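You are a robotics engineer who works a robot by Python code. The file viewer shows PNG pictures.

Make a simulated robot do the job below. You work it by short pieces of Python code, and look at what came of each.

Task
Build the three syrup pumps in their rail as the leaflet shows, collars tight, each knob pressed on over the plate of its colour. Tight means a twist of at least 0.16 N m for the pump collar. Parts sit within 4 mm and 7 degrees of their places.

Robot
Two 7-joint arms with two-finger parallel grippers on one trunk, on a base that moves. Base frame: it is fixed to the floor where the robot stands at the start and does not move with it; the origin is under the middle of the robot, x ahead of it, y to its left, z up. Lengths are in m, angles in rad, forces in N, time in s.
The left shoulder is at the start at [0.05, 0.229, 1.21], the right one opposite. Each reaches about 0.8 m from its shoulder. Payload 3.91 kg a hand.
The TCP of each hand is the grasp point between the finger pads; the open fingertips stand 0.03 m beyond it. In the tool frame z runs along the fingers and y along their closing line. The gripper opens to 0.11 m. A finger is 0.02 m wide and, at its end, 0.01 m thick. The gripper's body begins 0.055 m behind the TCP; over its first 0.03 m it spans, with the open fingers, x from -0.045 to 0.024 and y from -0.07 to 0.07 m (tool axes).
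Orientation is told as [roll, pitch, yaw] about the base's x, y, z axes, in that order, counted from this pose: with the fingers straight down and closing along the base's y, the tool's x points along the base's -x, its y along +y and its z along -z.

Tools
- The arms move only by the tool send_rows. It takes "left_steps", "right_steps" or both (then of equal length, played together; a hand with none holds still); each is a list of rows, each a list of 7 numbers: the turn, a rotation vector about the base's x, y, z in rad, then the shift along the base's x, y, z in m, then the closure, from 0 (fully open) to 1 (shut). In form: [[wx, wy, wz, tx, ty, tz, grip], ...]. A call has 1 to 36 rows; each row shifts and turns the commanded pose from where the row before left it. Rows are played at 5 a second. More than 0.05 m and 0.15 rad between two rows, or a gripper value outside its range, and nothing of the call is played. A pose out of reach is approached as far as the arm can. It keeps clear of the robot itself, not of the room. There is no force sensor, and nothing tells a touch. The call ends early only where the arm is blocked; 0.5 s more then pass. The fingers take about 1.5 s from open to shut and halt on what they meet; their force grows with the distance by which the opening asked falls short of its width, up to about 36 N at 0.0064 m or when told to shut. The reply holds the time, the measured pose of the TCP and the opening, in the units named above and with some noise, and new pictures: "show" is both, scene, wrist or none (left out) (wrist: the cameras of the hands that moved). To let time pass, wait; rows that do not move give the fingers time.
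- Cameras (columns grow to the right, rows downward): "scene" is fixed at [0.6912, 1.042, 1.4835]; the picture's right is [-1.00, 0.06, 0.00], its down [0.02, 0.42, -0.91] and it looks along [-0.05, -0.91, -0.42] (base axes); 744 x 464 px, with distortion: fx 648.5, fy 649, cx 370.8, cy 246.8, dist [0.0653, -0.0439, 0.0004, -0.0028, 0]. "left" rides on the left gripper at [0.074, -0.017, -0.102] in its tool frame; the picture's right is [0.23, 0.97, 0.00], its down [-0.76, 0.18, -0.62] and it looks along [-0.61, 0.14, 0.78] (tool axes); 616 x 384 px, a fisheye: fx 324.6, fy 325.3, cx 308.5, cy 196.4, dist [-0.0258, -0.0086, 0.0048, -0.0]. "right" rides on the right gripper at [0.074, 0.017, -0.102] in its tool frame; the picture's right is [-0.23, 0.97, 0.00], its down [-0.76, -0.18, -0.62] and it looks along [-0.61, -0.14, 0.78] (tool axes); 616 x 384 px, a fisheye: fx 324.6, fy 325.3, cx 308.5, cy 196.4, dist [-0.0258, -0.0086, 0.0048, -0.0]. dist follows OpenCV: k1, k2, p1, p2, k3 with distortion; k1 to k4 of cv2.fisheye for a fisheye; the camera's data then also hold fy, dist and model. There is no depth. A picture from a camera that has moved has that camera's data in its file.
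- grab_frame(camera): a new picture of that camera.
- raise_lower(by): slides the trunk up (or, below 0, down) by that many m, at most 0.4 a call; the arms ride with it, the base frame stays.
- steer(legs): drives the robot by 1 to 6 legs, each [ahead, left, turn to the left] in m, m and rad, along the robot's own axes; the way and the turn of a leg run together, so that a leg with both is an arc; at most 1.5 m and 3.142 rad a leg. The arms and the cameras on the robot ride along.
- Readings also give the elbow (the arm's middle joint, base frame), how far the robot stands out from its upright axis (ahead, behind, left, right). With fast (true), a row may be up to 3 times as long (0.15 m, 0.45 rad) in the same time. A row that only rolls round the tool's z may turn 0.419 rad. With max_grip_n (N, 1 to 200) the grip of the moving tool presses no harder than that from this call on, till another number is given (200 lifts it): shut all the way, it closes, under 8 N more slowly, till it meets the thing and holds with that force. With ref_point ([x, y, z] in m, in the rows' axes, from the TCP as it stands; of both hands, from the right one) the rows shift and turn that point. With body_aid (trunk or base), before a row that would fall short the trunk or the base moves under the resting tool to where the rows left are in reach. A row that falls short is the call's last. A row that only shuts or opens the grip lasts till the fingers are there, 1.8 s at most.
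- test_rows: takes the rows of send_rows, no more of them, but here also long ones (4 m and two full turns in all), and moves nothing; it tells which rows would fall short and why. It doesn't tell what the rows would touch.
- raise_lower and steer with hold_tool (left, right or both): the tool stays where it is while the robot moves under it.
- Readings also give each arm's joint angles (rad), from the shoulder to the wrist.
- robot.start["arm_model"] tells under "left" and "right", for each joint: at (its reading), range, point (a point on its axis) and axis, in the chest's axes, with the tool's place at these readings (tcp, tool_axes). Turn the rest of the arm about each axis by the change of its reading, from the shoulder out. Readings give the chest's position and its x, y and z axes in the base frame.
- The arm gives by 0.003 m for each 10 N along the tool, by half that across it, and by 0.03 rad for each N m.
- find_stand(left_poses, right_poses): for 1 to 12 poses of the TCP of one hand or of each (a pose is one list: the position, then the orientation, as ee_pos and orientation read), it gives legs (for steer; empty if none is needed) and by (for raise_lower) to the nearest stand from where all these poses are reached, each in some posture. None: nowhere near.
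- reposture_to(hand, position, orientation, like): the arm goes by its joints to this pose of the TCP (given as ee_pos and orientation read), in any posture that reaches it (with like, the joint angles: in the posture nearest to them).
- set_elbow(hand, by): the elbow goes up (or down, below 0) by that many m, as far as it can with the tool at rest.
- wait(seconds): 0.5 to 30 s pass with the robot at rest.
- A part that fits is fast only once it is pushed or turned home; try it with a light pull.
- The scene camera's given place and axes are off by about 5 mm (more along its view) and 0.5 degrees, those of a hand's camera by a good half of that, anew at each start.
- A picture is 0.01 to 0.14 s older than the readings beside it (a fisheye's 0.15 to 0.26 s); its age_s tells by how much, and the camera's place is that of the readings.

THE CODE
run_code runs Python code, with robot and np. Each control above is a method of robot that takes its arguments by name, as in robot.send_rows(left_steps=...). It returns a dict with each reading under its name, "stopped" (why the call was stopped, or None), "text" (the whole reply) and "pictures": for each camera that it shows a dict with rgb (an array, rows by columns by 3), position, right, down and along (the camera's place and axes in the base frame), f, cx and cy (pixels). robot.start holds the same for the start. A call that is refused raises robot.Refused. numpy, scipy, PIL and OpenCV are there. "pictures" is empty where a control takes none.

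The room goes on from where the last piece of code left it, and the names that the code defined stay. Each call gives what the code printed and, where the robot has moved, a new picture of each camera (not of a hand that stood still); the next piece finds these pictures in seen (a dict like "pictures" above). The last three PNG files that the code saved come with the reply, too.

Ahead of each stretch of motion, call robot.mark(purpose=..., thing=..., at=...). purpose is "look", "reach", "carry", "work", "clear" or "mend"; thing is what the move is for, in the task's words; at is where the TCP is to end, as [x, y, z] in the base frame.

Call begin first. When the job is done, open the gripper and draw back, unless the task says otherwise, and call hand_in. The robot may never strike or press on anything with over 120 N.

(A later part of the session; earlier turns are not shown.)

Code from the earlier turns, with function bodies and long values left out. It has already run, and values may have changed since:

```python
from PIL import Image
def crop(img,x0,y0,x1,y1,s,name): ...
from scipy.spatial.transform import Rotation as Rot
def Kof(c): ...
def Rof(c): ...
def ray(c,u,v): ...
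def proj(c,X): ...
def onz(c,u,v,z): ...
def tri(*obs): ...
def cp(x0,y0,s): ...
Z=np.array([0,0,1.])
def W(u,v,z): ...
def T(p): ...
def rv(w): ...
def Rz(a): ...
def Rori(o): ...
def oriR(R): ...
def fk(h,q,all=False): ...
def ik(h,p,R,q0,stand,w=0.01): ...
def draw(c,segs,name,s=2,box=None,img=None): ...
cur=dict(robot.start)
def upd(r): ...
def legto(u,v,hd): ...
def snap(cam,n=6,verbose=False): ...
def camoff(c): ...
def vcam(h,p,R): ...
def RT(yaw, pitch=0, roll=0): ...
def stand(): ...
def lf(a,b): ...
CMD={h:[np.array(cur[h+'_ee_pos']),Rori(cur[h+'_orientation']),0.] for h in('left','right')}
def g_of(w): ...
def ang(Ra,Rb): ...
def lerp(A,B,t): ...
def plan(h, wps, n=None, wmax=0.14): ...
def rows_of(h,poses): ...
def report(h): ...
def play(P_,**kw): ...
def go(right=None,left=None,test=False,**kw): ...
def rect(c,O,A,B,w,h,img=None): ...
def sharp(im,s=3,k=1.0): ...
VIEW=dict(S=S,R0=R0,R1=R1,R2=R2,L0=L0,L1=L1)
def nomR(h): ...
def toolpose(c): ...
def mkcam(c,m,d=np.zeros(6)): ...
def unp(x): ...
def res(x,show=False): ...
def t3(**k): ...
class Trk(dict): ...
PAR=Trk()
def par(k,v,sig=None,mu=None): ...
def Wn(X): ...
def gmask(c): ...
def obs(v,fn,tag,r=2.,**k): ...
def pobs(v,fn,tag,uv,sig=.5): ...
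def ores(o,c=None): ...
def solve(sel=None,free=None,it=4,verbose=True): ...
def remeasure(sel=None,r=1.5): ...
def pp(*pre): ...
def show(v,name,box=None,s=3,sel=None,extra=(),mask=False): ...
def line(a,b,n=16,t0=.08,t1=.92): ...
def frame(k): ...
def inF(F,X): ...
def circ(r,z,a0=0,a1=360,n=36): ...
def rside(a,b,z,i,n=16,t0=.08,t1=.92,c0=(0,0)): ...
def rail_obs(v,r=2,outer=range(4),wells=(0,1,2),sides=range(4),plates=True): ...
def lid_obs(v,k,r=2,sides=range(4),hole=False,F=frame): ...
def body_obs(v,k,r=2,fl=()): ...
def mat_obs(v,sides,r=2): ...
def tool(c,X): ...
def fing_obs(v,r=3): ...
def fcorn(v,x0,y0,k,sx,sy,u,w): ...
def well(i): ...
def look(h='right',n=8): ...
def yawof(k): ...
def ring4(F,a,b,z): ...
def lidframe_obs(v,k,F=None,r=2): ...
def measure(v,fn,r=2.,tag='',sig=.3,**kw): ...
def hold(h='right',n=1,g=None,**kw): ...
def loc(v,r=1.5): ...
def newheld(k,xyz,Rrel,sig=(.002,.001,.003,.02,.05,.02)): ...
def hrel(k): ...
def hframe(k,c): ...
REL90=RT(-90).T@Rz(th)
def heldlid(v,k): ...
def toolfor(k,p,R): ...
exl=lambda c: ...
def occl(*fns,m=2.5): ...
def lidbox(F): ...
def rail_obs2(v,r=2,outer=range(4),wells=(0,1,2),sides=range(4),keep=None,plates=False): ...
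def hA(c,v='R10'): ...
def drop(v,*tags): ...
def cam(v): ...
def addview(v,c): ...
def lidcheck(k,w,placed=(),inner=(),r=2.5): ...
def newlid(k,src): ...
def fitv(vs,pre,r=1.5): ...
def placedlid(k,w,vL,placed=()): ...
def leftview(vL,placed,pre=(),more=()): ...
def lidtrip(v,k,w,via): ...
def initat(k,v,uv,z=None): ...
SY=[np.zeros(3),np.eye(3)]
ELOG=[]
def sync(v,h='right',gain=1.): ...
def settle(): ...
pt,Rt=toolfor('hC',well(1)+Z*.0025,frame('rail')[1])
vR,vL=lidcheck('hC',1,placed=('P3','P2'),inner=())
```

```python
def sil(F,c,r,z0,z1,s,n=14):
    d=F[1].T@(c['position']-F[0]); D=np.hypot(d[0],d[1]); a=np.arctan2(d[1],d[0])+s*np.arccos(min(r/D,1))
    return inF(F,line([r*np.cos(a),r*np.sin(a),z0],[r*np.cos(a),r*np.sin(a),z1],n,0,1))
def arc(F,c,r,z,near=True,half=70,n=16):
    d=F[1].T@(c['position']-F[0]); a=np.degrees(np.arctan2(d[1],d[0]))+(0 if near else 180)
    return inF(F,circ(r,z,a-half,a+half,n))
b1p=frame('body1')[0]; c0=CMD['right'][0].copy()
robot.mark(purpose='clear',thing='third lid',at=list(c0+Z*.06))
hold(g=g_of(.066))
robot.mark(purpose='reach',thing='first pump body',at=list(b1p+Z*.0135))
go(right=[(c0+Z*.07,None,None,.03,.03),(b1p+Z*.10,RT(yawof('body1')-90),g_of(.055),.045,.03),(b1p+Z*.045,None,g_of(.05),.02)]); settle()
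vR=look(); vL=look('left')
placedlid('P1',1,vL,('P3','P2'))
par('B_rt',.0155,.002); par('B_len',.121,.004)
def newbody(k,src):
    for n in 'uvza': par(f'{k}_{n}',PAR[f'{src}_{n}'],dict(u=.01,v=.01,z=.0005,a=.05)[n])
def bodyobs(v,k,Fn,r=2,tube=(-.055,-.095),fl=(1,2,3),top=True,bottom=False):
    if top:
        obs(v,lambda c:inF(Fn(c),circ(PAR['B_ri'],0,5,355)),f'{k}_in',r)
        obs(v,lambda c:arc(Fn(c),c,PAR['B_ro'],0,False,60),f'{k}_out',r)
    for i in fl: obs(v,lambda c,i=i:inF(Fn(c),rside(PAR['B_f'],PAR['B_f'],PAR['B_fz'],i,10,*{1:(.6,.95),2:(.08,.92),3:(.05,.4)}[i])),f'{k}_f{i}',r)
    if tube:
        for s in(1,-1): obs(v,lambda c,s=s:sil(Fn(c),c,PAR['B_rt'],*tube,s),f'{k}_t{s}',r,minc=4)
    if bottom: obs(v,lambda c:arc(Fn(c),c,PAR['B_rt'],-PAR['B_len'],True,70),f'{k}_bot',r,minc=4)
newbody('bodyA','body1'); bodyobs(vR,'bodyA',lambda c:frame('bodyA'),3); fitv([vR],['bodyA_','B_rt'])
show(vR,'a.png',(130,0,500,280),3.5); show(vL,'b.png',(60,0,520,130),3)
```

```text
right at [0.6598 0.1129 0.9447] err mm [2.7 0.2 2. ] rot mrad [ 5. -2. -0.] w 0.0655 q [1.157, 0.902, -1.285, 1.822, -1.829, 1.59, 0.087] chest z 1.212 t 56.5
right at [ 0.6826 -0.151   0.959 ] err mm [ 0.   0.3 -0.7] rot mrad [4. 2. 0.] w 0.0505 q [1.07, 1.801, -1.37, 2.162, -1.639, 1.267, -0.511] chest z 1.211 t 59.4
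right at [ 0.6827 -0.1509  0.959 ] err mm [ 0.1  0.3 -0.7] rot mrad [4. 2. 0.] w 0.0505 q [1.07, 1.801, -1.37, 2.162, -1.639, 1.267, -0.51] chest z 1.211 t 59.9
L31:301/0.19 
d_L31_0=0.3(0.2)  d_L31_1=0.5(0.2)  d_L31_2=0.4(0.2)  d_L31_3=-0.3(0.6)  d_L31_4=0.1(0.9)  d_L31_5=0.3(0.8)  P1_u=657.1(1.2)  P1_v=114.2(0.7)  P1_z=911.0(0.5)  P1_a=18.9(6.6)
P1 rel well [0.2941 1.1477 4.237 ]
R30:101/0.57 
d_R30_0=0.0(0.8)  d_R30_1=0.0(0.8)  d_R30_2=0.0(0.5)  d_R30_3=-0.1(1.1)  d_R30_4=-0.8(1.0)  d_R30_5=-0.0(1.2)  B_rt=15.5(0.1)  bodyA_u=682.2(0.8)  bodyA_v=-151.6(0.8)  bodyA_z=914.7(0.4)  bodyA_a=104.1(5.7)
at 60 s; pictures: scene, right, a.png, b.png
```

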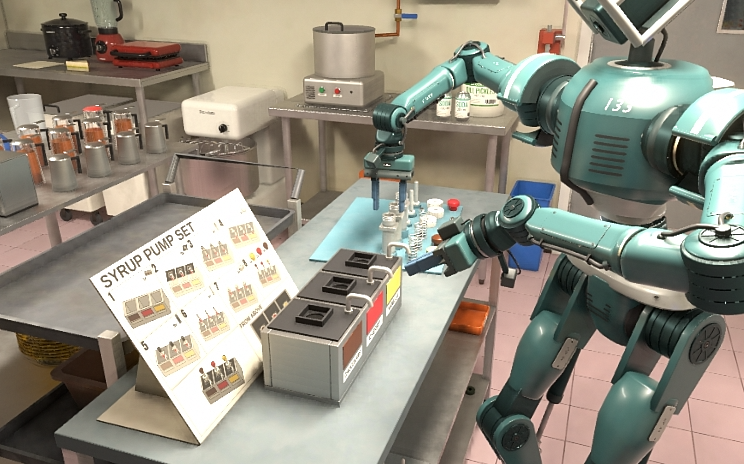

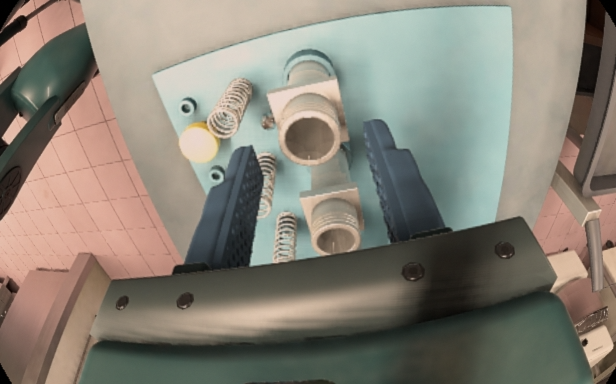

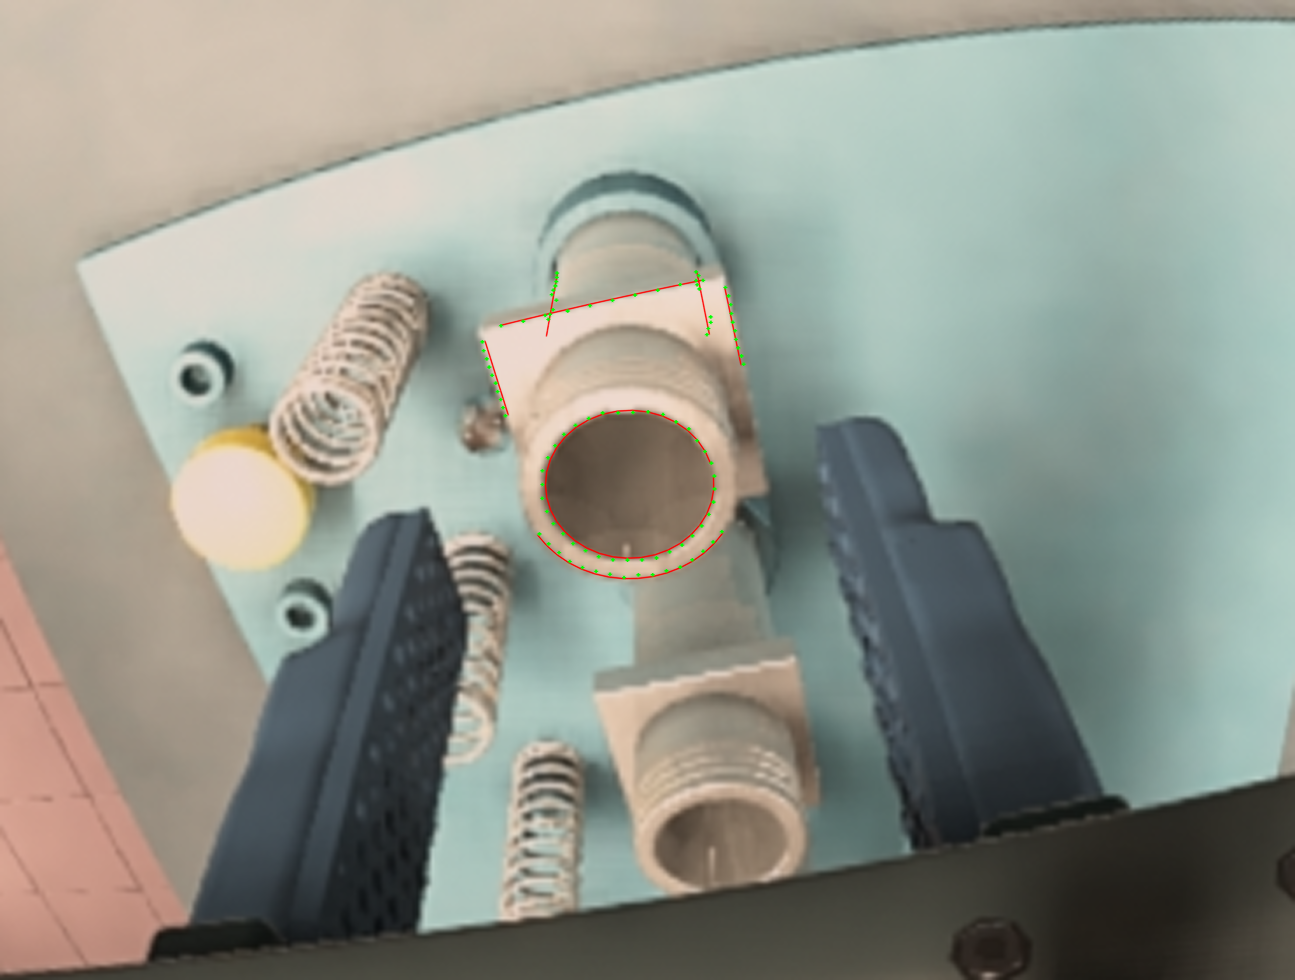

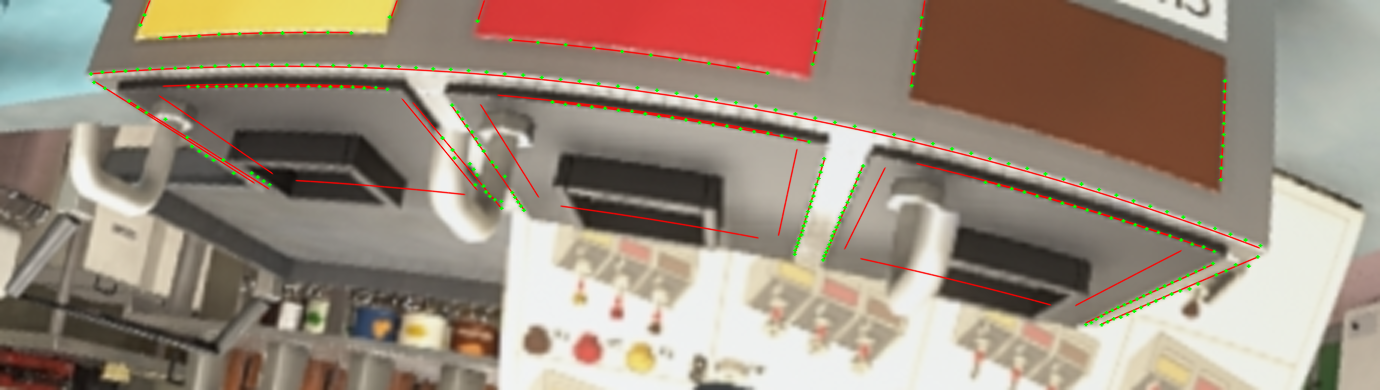

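```python
bodyobs(vR,'bodyA',lambda c:frame('bodyA'),2,tube=(-.088,-.108)); fitv([vR],['bodyA_','B_r','B_f'])
def bodytrip(v,k,w,P):
    sync(v,gain=.75); p=frame(k)[0]; R=RT(yawof(k)-90)
    go(right=[(p+Z*.03,R,None,.012,.005),(p+Z*.012,None,g_of(.042),.009)])
    hold(g=1.,max_grip_n=30)
    if not .027<cur['right_width']<.034: raise Exception('bad grip')
    tgt=frame(P)[0]*[1,1,0]+Z*(PAR[P+'_z']+.0135+.121+.024)
    robot.mark(purpose='carry',thing='pump body',at=list(tgt-Z*.11))
    c0=CMD['right'][0].copy(); Rt=RT(np.degrees(PAR[P+'_a'])-90)
    mv=[(c0+Z*.03,None,None,.012),(c0+W(0,.01,.165),None,None,.035,.05),(tgt+Z*.022,Rt,None,.045,.015),(tgt+Z*.008,None,None,.012),(tgt,None,None,.005)]
    go(right=mv); settle()
par('P3_u',.6558,.002); par('P2_u',.6575,.002); par('P1_u',.6578,.002); par('P1_a',0,.02)
bodytrip(vR,'bodyA',3,'P3')
vR=look(); vL=look('left')
newheld('gA',(0,0,.0135),REL90)
def bodyex(Fn): return [lambda c:inF(Fn(c),circ(PAR['B_ri'],0)),lambda c:ring4(Fn(c),PAR['B_f'],PAR['B_f'],PAR['B_fz']),lambda c:inF(Fn(c),circ(PAR['B_rt'],-PAR['B_len']))]
def lidex(P): return [lambda c:ring4(frame(P),PAR['L_f'],PAR['L_f'],PAR['L_h']),lambda c:inF(frame(P),circ(PAR['L_r'],0)),lambda c:ring4(frame(P),PAR['L_A'],PAR['L_B'],0)]
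ex=bodyex(lambda c:hframe('gA',cam(vR)))+lidex('P3')
show(vR,'a.png',(180,0,460,250),4,extra=ex); show(vL,'b.png',(280,30,520,280),4,extra=ex)
```

```text
R30:109/0.16 
B_ri=12.5(0.1)  B_ro=15.4(0.2)  B_f=19.9(0.1)  B_fz=-26.3(0.4)  d_R30_0=0.0(0.8)  d_R30_1=0.0(0.8)  d_R30_2=-0.0(0.8)  d_R30_3=-0.4(1.1)  d_R30_4=-0.5(0.9)  d_R30_5=-0.0(1.2)  B_rt=15.6(0.1)  bodyA_u=682.1(0.8)  bodyA_v=-151.8(0.9)  bodyA_z=914.8(0.5)  bodyA_a=103.1(4.9)
right at [ 0.6809 -0.1519  0.9255] err mm [-1.3 -0.1 -1.3] rot mrad [ -2. -10.  -2.] w 0.0419 q [1.012, 1.765, -1.429, 2.142, -1.717, 1.171, -0.478] chest z 1.211 t 61.5
right at [ 0.6807 -0.152   0.9254] err mm [-1.4 -0.2 -1.4] rot mrad [-2. -8. -2.] w 0.032 q [1.012, 1.765, -1.428, 2.142, -1.716, 1.171, -0.478] chest z 1.211 t 62.4
right at [0.6554 0.3451 1.0684] err mm [-0.4 -0.2 -0.4] rot mrad [-5. -3.  0.] w 0.0315 q [1.581, 0.096, -1.381, 0.763, -1.707, 1.714, -0.14] chest z 1.2115 t 66.9
right at [0.6554 0.3452 1.0685] err mm [-0.4 -0.1 -0.3] rot mrad [-5. -3.  0.] w 0.0315 q [1.581, 0.096, -1.381, 0.763, -1.707, 1.714, -0.14] chest z 1.2115 t 67.4
at 67 s; pictures: scene, right, a.png, b.png
```

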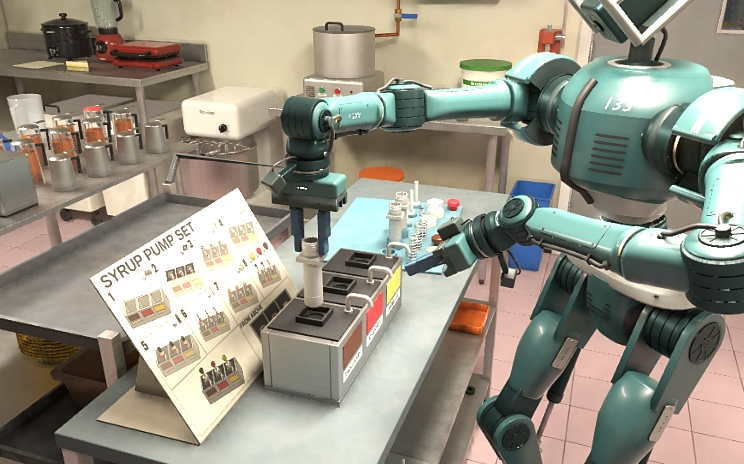

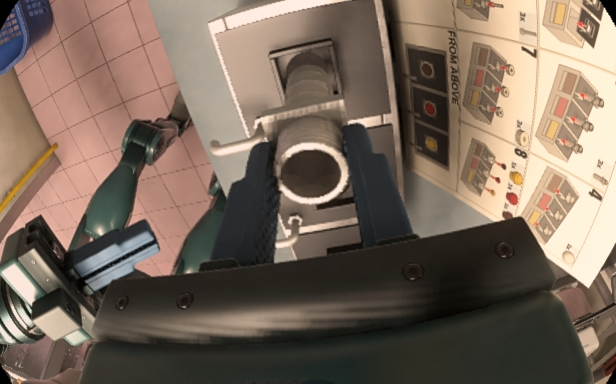

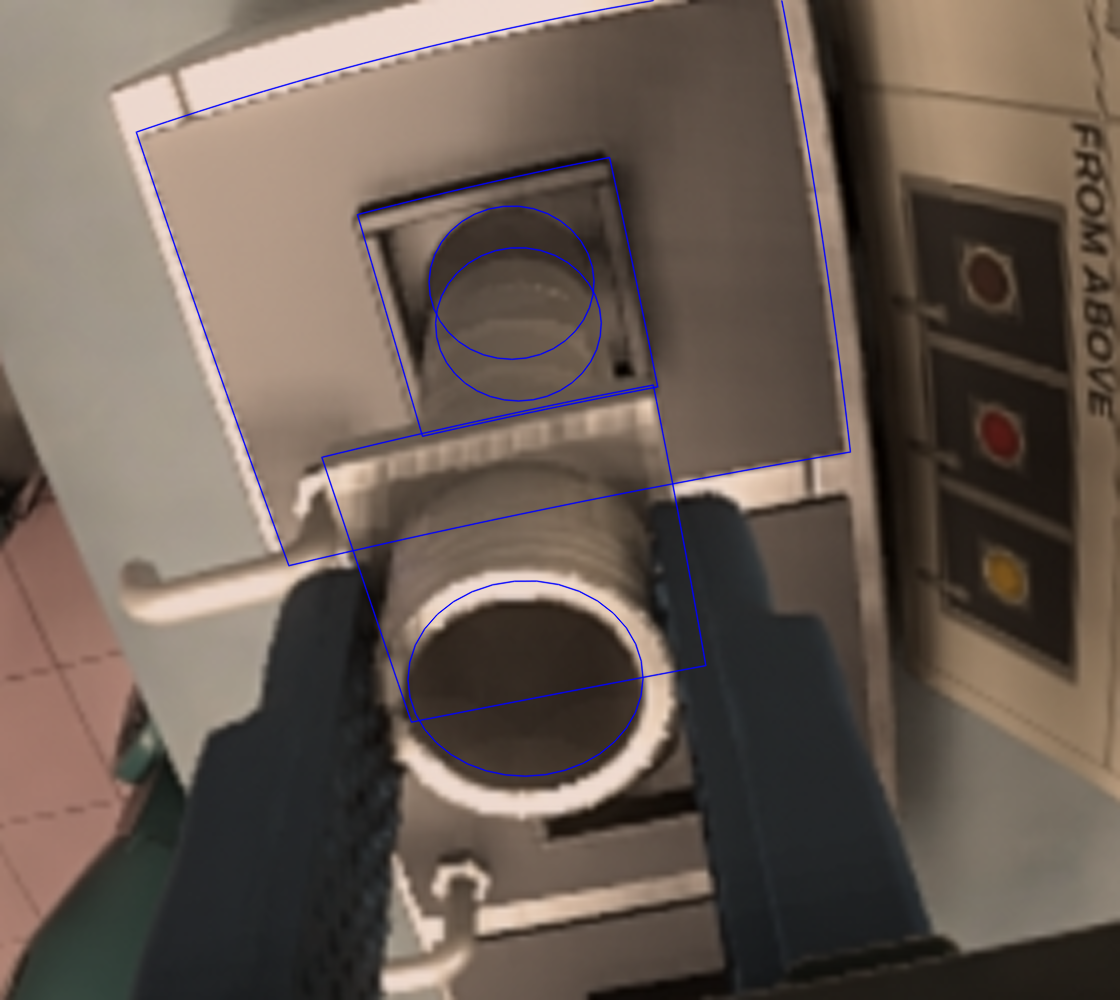

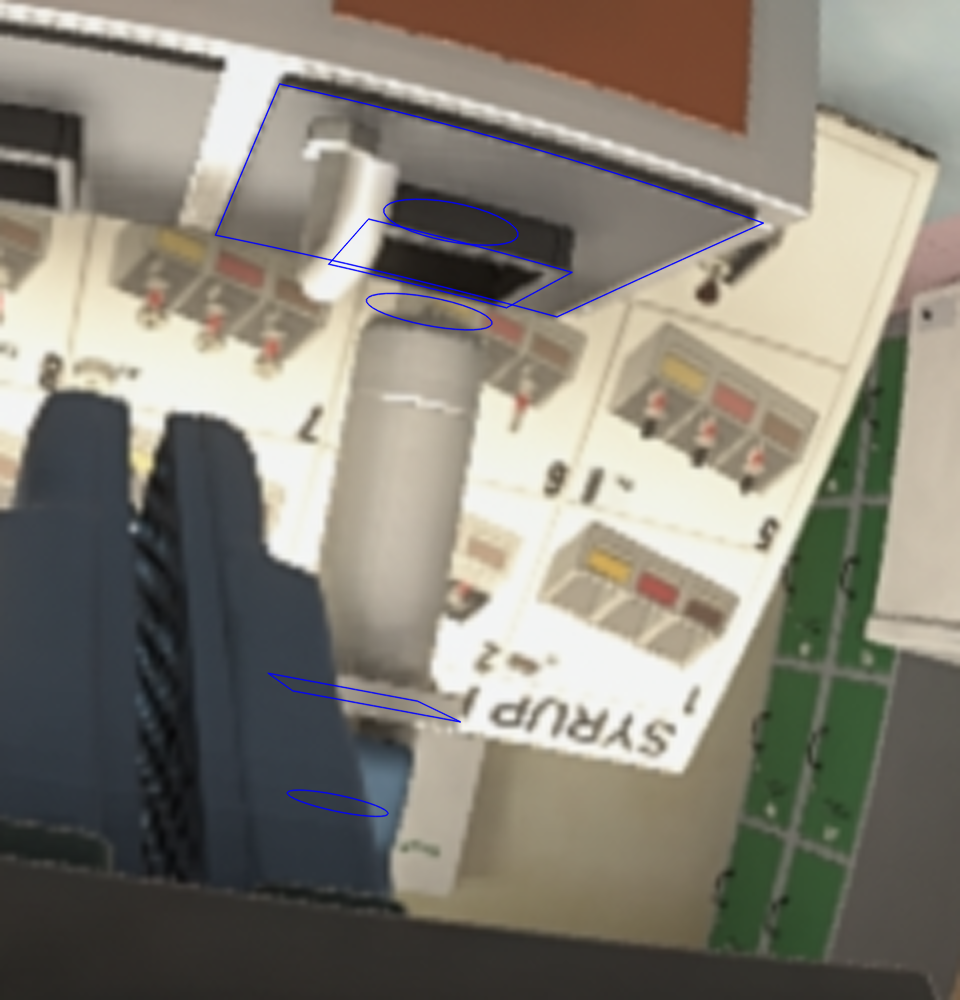

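```python
def bodybox(F): return np.concatenate([inF(F,circ(.0158,0)),inF(F,circ(.0158,-.118))])
def flangebox(F): return np.concatenate([ring4(F,.02,.02,-.026),ring4(F,.02,.02,-.031)])
def spoutbox(P): F=frame(P); return inF(F,[[x,y,z] for x in(-.102,-.04) for y in(-.044,-.028) for z in(0,.043)])
def placed_obs(v,P,keep,r=2.5,sides=(0,1,2,3),fr=True,hole=True):
    Fn=lambda c:frame(P)
    for i in sides: obs(v,lambda c,i=i:inF(Fn(c),rside(PAR['L_A'],PAR['L_B'],0,i,24)),f'{P}_s{i}',r,minc=4,keep=keep)
    if fr:
        obs(v,lambda c:inF(Fn(c),rside(PAR['L_f'],PAR['L_f'],PAR['L_h'],2,12)),P+'_ft2',min(r,1.5),minc=4,keep=keep)
    if hole: obs(v,lambda c:inF(Fn(c),circ(PAR['L_r'],0,-20,200,24)),P+'_hole',min(r,1.5),minc=4,keep=keep)
def bodycheck(k,P,vR=None,vL=None,r=2.5,tubeL=(-.045,-.105),lids=('P1','P2','P3'),occ=(),pics=True):
    vR=vR or look(); vL=vL or look('left'); H=lambda c:hframe(k,cam(vR))
    bodyobs(vR,k,lambda c:hframe(k,c),r+2,tube=None,fl=(2,))
    s=lambda o:o['v']==vR and o['tag'].startswith(k); f=lambda x:x in(k+'_x',k+'_y',k+'_z',k+'_c')
    solve(s,f,verbose=False); remeasure(s,2); solve(s,f,verbose=False)
    kp=occl(lambda c:bodybox(H(c)),lambda c:flangebox(H(c)),lambda c:spoutbox(P))
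    placed_obs(vR,P,kp,r,sides=(0,1,3)); rail_obs2(vR,r,outer=(1,3,2) if P=='P3' else (1,3),wells=(),keep=kp)
    kl=occl(lambda c:bodybox(H(c)),*[(lambda c,j=j:spoutbox(j)) for j in lids],*occ)
    leftobs(vL,lids,kl)
    ks=occl(*[(lambda c,j=j:spoutbox(j)) for j in lids],m=1)
    if tubeL:
        for sg in(1,-1): obs(vL,lambda c,sg=sg:sil(H(c),c,PAR['B_rt'],*tubeL,sg,20),f'{k}_t{sg}',r+1,minc=4,keep=ks)
    fitv([vR,vL],[k+'_',P+'_'])
    F=H(None); Fp=frame(P); foot=inF(F,[0,0,-PAR['B_len']])
    print(vR,vL,'foot rel hole mm',T(foot-Fp[0])*1e3,'top',T(F[0]-Fp[0])*1e3,'rot',Rot.from_matrix(Fp[1].T@F[1]).as_rotvec()*1e3)
    if pics:
        x=int(proj(cam(vL),Fp[0])[0]); show(vR,'a.png',(180,0,460,250),4); show(vL,'b.png',(max(x-110,0),0,x+110,230),4)
    return vR,vL
def leftobs(vL,lids,keep):
    kr=occl(*[(lambda c,j=j:lidbox(frame(j))[:160]) for j in lids],m=1.5)
    rail_obs2(vL,2,outer=(3,),wells=(),keep=kr,plates=True)
    for j in lids:
        obs(vL,lambda c,j=j:inF(frame(j),rside(PAR['L_A'],PAR['L_B'],0,3,20,.05,.7)),j+'_s3',2,pol=1,minc=4,keep=keep)
        obs(vL,lambda c,j=j:inF(frame(j),rside(PAR['L_A'],PAR['L_B'],0,2,20)),j+'_s2',2,minc=4,keep=keep)
        if j!='P1': obs(vL,lambda c,j=j:inF(frame(j),rside(PAR['L_A'],PAR['L_B'],0,0,20)),j+'_s0',2,minc=4,keep=keep)
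par('B_len',.117,.004); par('gA_z',.011,.003)
vR,vL=bodycheck('gA','P3',vR,vL)
```

```text
L33:261/0.30 R32:193/0.20 
P3_u=655.0(0.1)  P3_v=344.8(0.1)  P3_z=910.8(0.2)  P3_a=4.9(2.1)  d_R32_0=0.2(0.2)  d_R32_1=0.8(0.2)  d_R32_2=2.1(0.2)  d_R32_3=-0.7(1.1)  d_R32_4=0.1(1.1)  d_R32_5=-0.4(0.9)  d_L33_0=0.1(0.2)  d_L33_1=0.4(0.2)  d_L33_2=0.2(0.2)  d_L33_3=-0.9(0.8)  d_L33_4=0.2(1.0)  d_L33_5=0.4(0.9)  gA_x=-0.1(0.2)  gA_y=0.0(0.1)  gA_z=10.3(0.3)  gA_a=19.5(9.1)  gA_b=-10.3(3.2)  gA_c=3.8(6.7)
R32 L33 foot rel hole mm [-0.7946 -1.7924 32.3696] top [  1.163    0.0363 149.3389] rot [-15.5801  16.7807  -3.6424]
at 67 s; pictures: a.png, b.png
```

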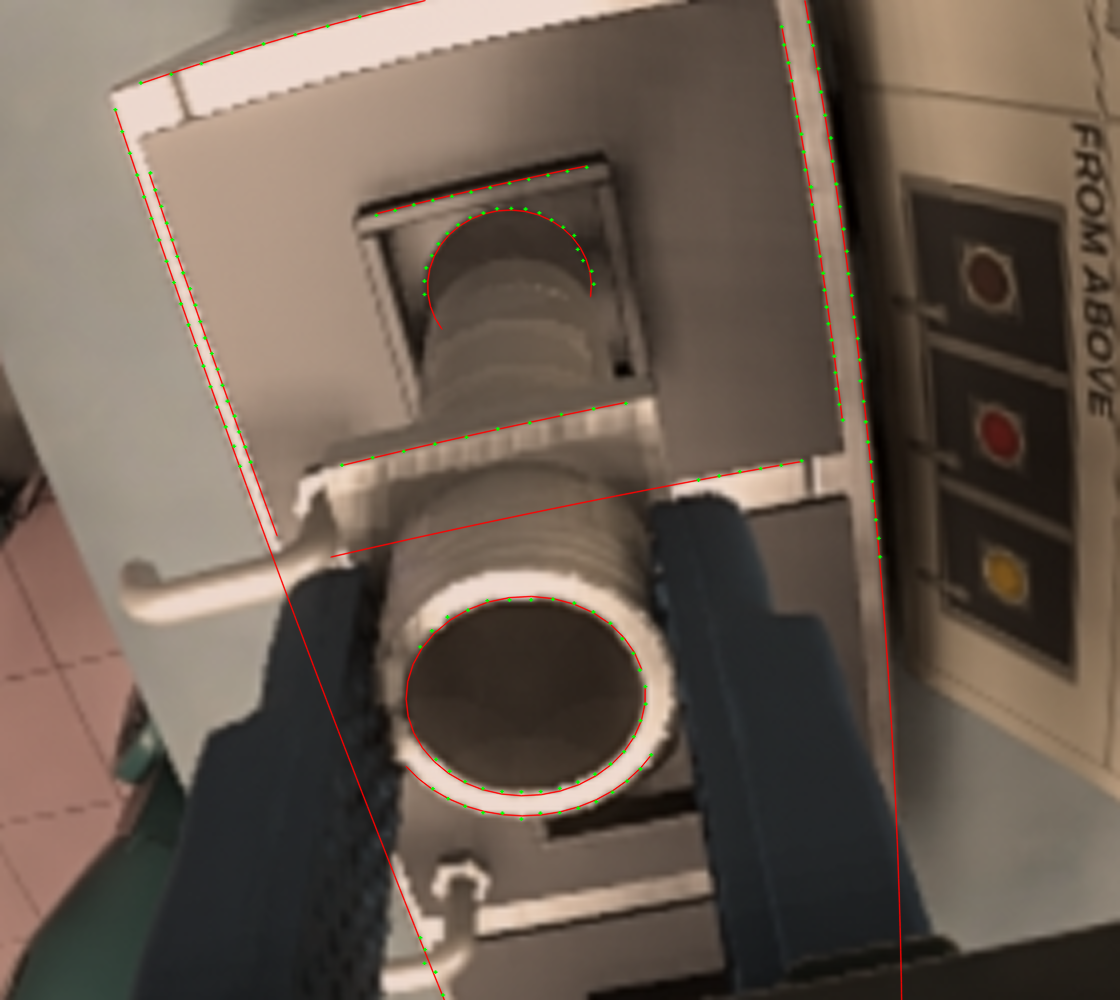

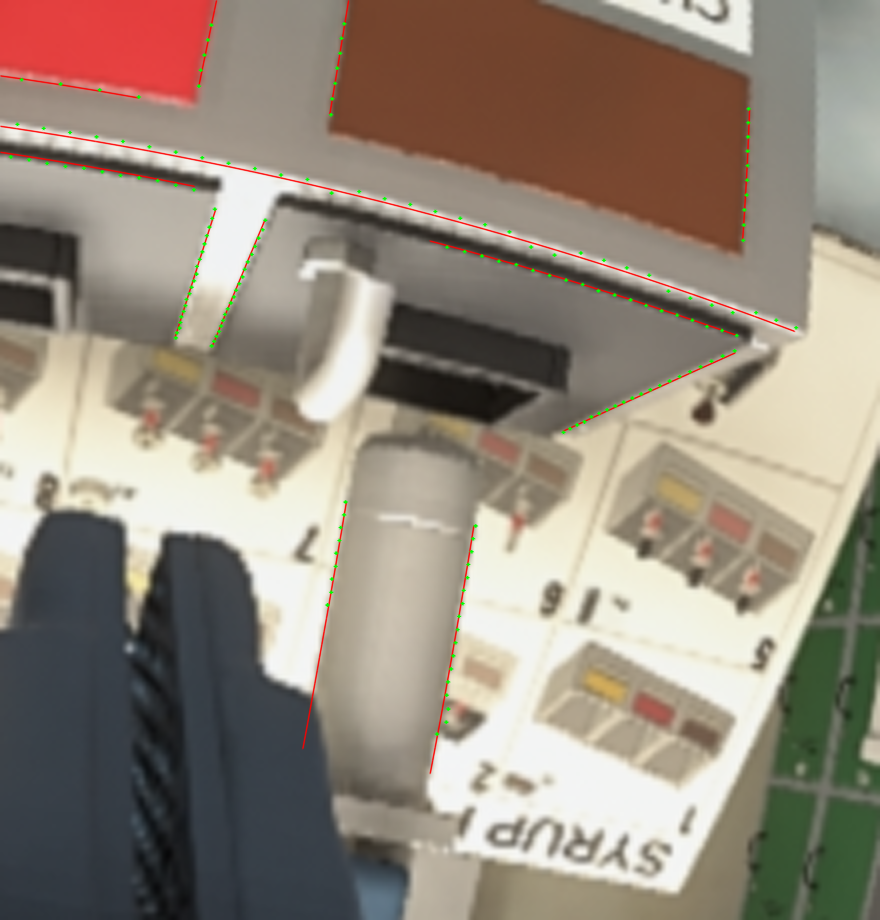

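```python
_bodycheck=bodycheck
def tubeR(vR,k,z=(-.078,-.108),foot=True,r=2.5):
    for sg in(1,-1): obs(vR,lambda c,sg=sg:sil(hframe(k,c),c,PAR['B_rt'],*z,sg,10),f'{k}_t{sg}',r,minc=3)
    if foot: obs(vR,lambda c:arc(hframe(k,c),c,PAR['B_rt'],-PAR['B_len'],True,65),f'{k}_bot',r,minc=3)
def bodyrel(k,P,vR):
    F=hframe(k,cam(vR)); Fp=frame(P); foot=inF(F,[0,0,-PAR['B_len']])
    print('foot rel hole mm',T(foot-Fp[0])*1e3,'top',T(F[0]-Fp[0])*1e3,'rot',Rot.from_matrix(Fp[1].T@F[1]).as_rotvec()*1e3)
par('gA_a',0,.005); fitv([vR,vL],['gA_','P3_'])
tubeR(vR,'gA'); fitv([vR,vL],['gA_','P3_','B_len','B_rt']); bodyrel('gA','P3',vR)
show(vR,'a.png',(250,20,380,130),9)
```

```text
L33:260/0.30 R32:192/0.21 
P3_u=655.0(0.1)  P3_v=344.8(0.1)  P3_z=910.9(0.2)  P3_a=4.7(2.1)  d_R32_0=0.2(0.2)  d_R32_1=0.8(0.2)  d_R32_2=2.1(0.2)  d_R32_3=-0.8(1.1)  d_R32_4=0.1(1.1)  d_R32_5=-0.4(0.9)  d_L33_0=0.1(0.2)  d_L33_1=0.4(0.2)  d_L33_2=0.3(0.2)  d_L33_3=-0.8(0.8)  d_L33_4=0.1(1.0)  d_L33_5=0.4(0.9)  gA_x=-0.1(0.2)  gA_y=-0.1(0.1)  gA_z=10.3(0.2)  gA_a=2.9(4.5)  gA_b=-7.1(2.9)  gA_c=-1.5(6.1)
L33:261/0.28 R32:225/0.19 
P3_u=655.0(0.1)  P3_v=344.9(0.1)  P3_z=910.8(0.2)  P3_a=4.9(2.1)  B_rt=16.0(0.1)  B_len=116.6(0.9)  d_R32_0=0.2(0.2)  d_R32_1=0.7(0.2)  d_R32_2=2.0(0.2)  d_R32_3=-0.2(1.1)  d_R32_4=0.2(1.1)  d_R32_5=-0.5(0.9)  d_L33_0=-0.1(0.2)  d_L33_1=0.5(0.2)  d_L33_2=0.2(0.2)  d_L33_3=-1.3(0.8)  d_L33_4=0.1(1.0)  d_L33_5=0.6(0.9)  gA_x=-0.3(0.2)  gA_y=-0.1(0.1)  gA_z=10.5(0.3)  gA_a=4.5(1.2)  gA_b=-2.0(2.6)  gA_c=-0.9(5.9)
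foot rel hole mm [ 0.9038 -1.0864 32.5747] top [  1.1466  -0.2928 149.1246] rot [-6.7972  2.1205  1.1052]
at 67 s; pictures: a.png
```

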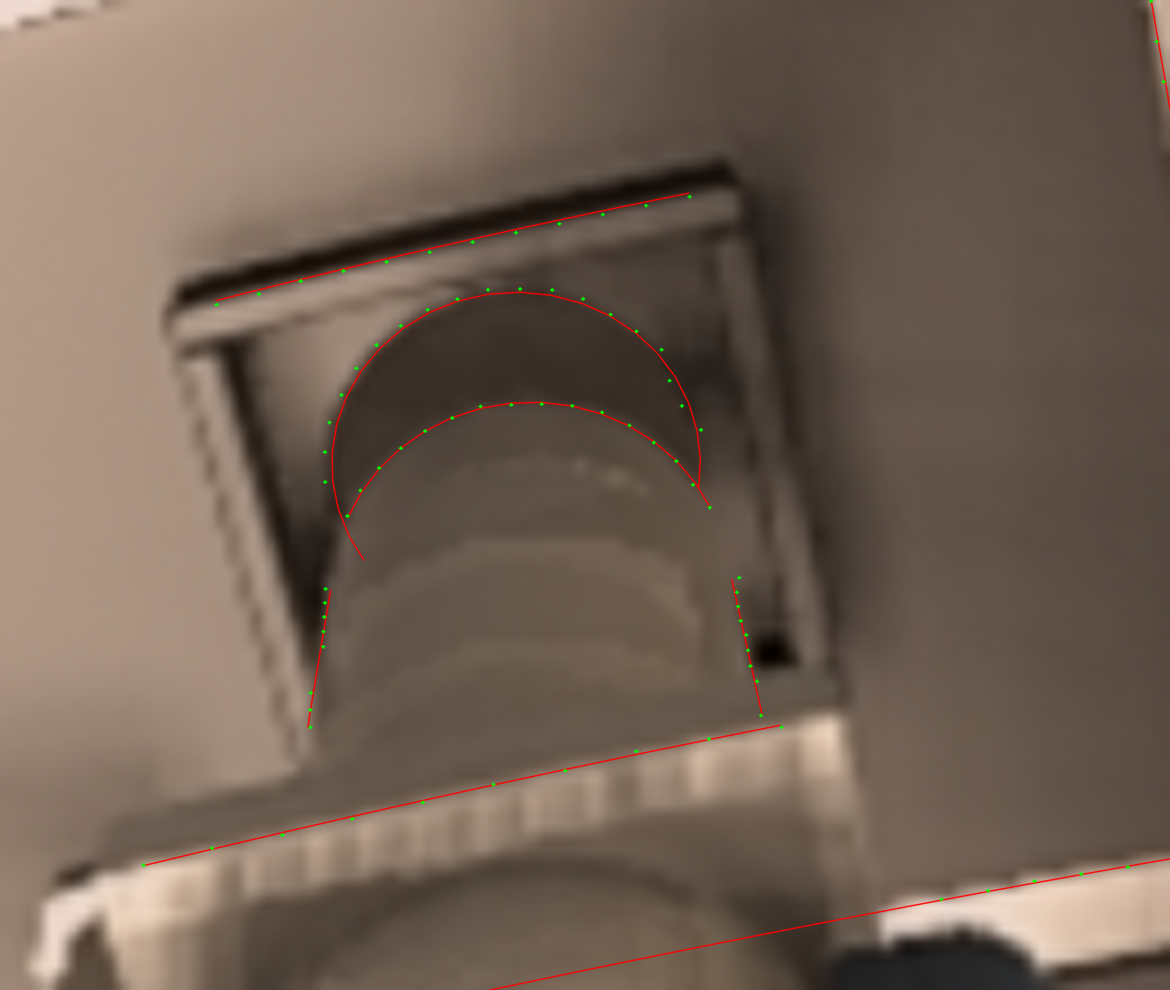

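```python
def zerr(): return cur['right_ee_pos'][2]-CMD['right'][0][2]
def bodyin(k,P,vR):
    sync(vR,gain=.8); Fp=frame(P)
    at=lambda h:toolfor(k,Fp[0]+Z*h,Fp[1])
    go(right=[(*at(.128),None,.009),(*at(.105),None,.006)])
    if zerr()>.006: raise Exception('blocked at the hole')
    go(right=[(*at(.05),None,.016),(*at(.0305),None,.006)]); settle()
bodyin('gA','P3',vR)
def bodyseat(k,P,lids=('P1','P2','P3'),occ=()):
    vR=look(); vL=look('left'); H=lambda c:hframe(k,cam(vR))
    bodyobs(vR,k,lambda c:hframe(k,c),2.5,tube=None,fl=())
    kp=occl(lambda c:np.concatenate([inF(H(c),circ(.0165,0)),inF(H(c),circ(.0165,-.027))]),lambda c:spoutbox(P))
    placed_obs(vR,P,kp,4,sides=(0,1,3),hole=False); obs(vR,lambda c:inF(frame(P),rside(PAR['L_f'],PAR['L_f'],PAR['L_h'],2,12)),P+'_ft2',3,minc=4)
    rail_obs2(vR,4,outer=(1,3,2) if P=='P3' else (1,3),wells=(),keep=kp)
    leftobs(vL,lids,occl(*[(lambda c,j=j:spoutbox(j)) for j in lids],*occ))
    fitv([vR,vL],[k+'_x',k+'_y',k+'_z'])
    bodyrel(k,P,vR); x=int(proj(cam(vL),frame(P)[0])[0]); ex=bodyex(H)[:2]
    show(vR,'a.png',(130,0,500,260),3,extra=ex); show(vL,'b.png',(max(x-90,0),10,x+90,150),5,extra=ex)
    return vR,vL
vR,vL=bodyseat('gA','P3')
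```

```text
right at [0.6559 0.346  1.0242] err mm [ 0.9  0.8 -2.1] rot mrad [ 5. -4.  3.] w 0.0315 q [1.51, 0.115, -1.405, 0.799, -1.733, 1.634, -0.124] chest z 1.2115 t 69.3
right at [0.6582 0.3452 0.9573] err mm [3.2 0.  5.5] rot mrad [ 5. -4.  3.] w 0.0315 q [1.405, 0.096, -1.443, 0.747, -1.77, 1.517, -0.152] chest z 1.2125 t 71.1
right at [0.6582 0.3452 0.9572] err mm [3.2 0.  5.4] rot mrad [ 5. -3.  3.] w 0.0315 q [1.407, 0.094, -1.443, 0.747, -1.77, 1.518, -0.152] chest z 1.2123 t 71.6
L35:235/0.38 R34:119/0.18 
gA_x=0.7(0.4)  gA_y=0.1(0.1)  gA_z=9.5(0.5)  d_R34_0=-0.5(0.1)  d_R34_1=0.7(0.1)  d_R34_2=0.6(0.1)  d_R34_3=-1.0(1.0)  d_R34_4=0.3(1.2)  d_R34_5=-1.3(0.9)  d_L35_0=-0.6(0.2)  d_L35_1=0.1(0.2)  d_L35_2=-0.0(0.2)  d_L35_3=-2.2(0.8)  d_L35_4=0.8(1.0)  d_L35_5=1.0(0.9)
foot rel hole mm [  2.1023   1.8414 -79.456 ] top [ 1.8096  1.4257 37.0957] rot [ 3.5539 -2.5295  0.5322]
at 72 s; pictures: scene, right, a.png, b.png
```

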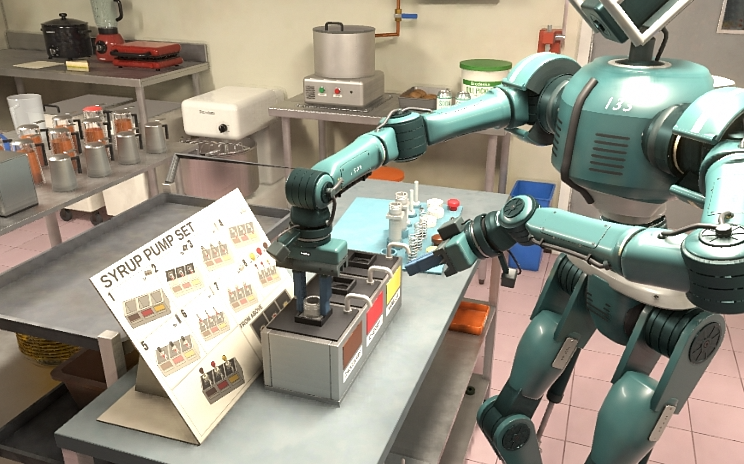

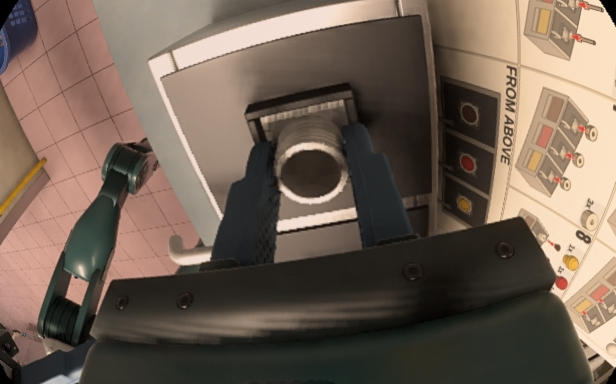

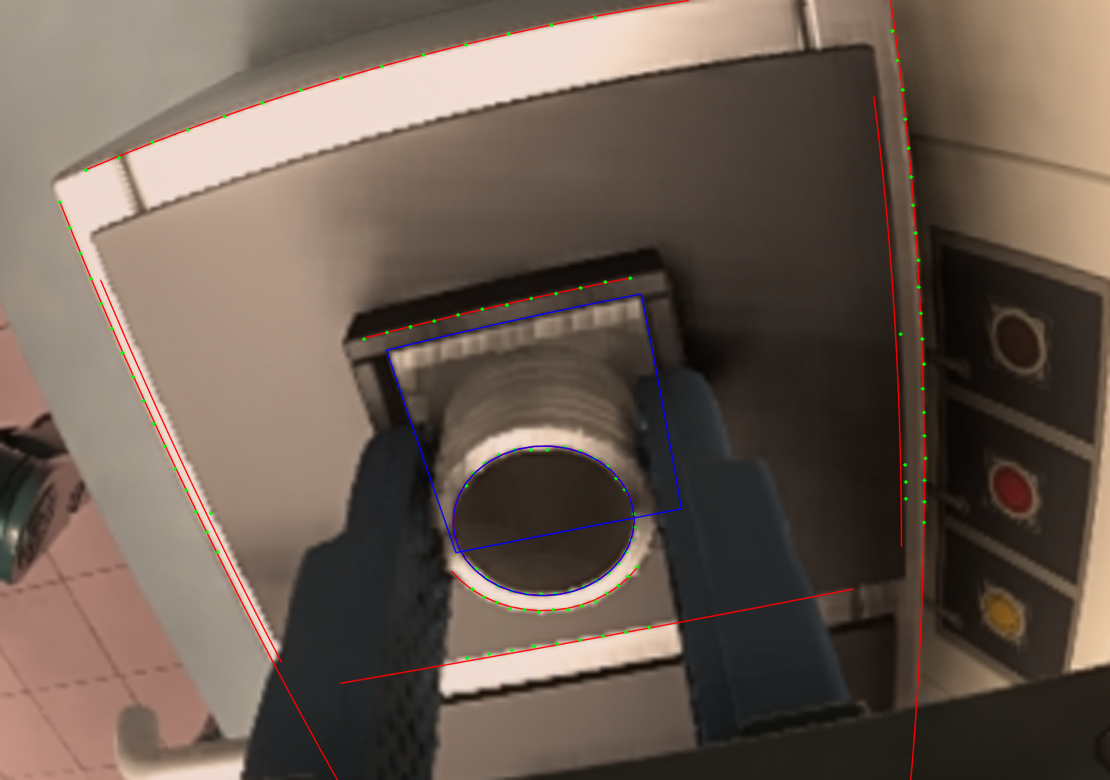

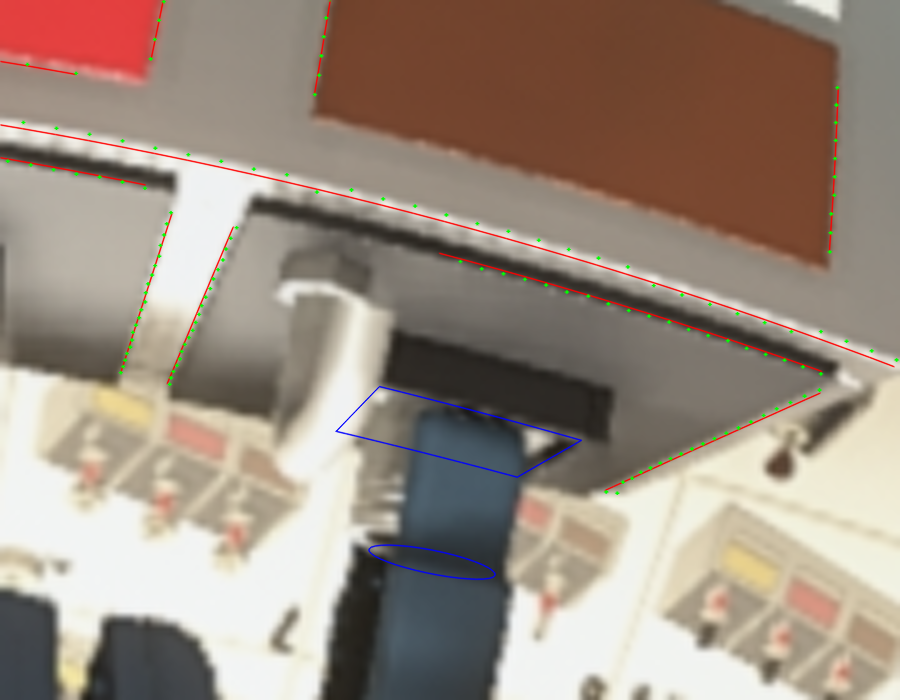

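```python
def ex_fl(F,ts): return [ring4(F,.02,.02,PAR['B_fz']-t) for t in ts]
a=show('R16',None,(0,130,110,270),7,sel=lambda o:False)
b=show('R8',None,(0,220,130,360),7,sel=lambda o:False,extra=ex_fl(frame('body2'),(0,.005,.01)))
Image.fromarray(np.concatenate([a,b],1)).save('a.png')
show('L33','b.png',(330,90,440,240),7,sel=lambda o:False,extra=[lambda c,t=t:ring4(hframe('gA',cam('R32')),.02,.02,PAR['B_fz']-t) for t in(0,.005,.01)])
crop(VIEW['L33']['rgb'],330,90,440,240,7,'c.png')
```

```text
at 72 s; pictures: a.png, b.png, c.png
```

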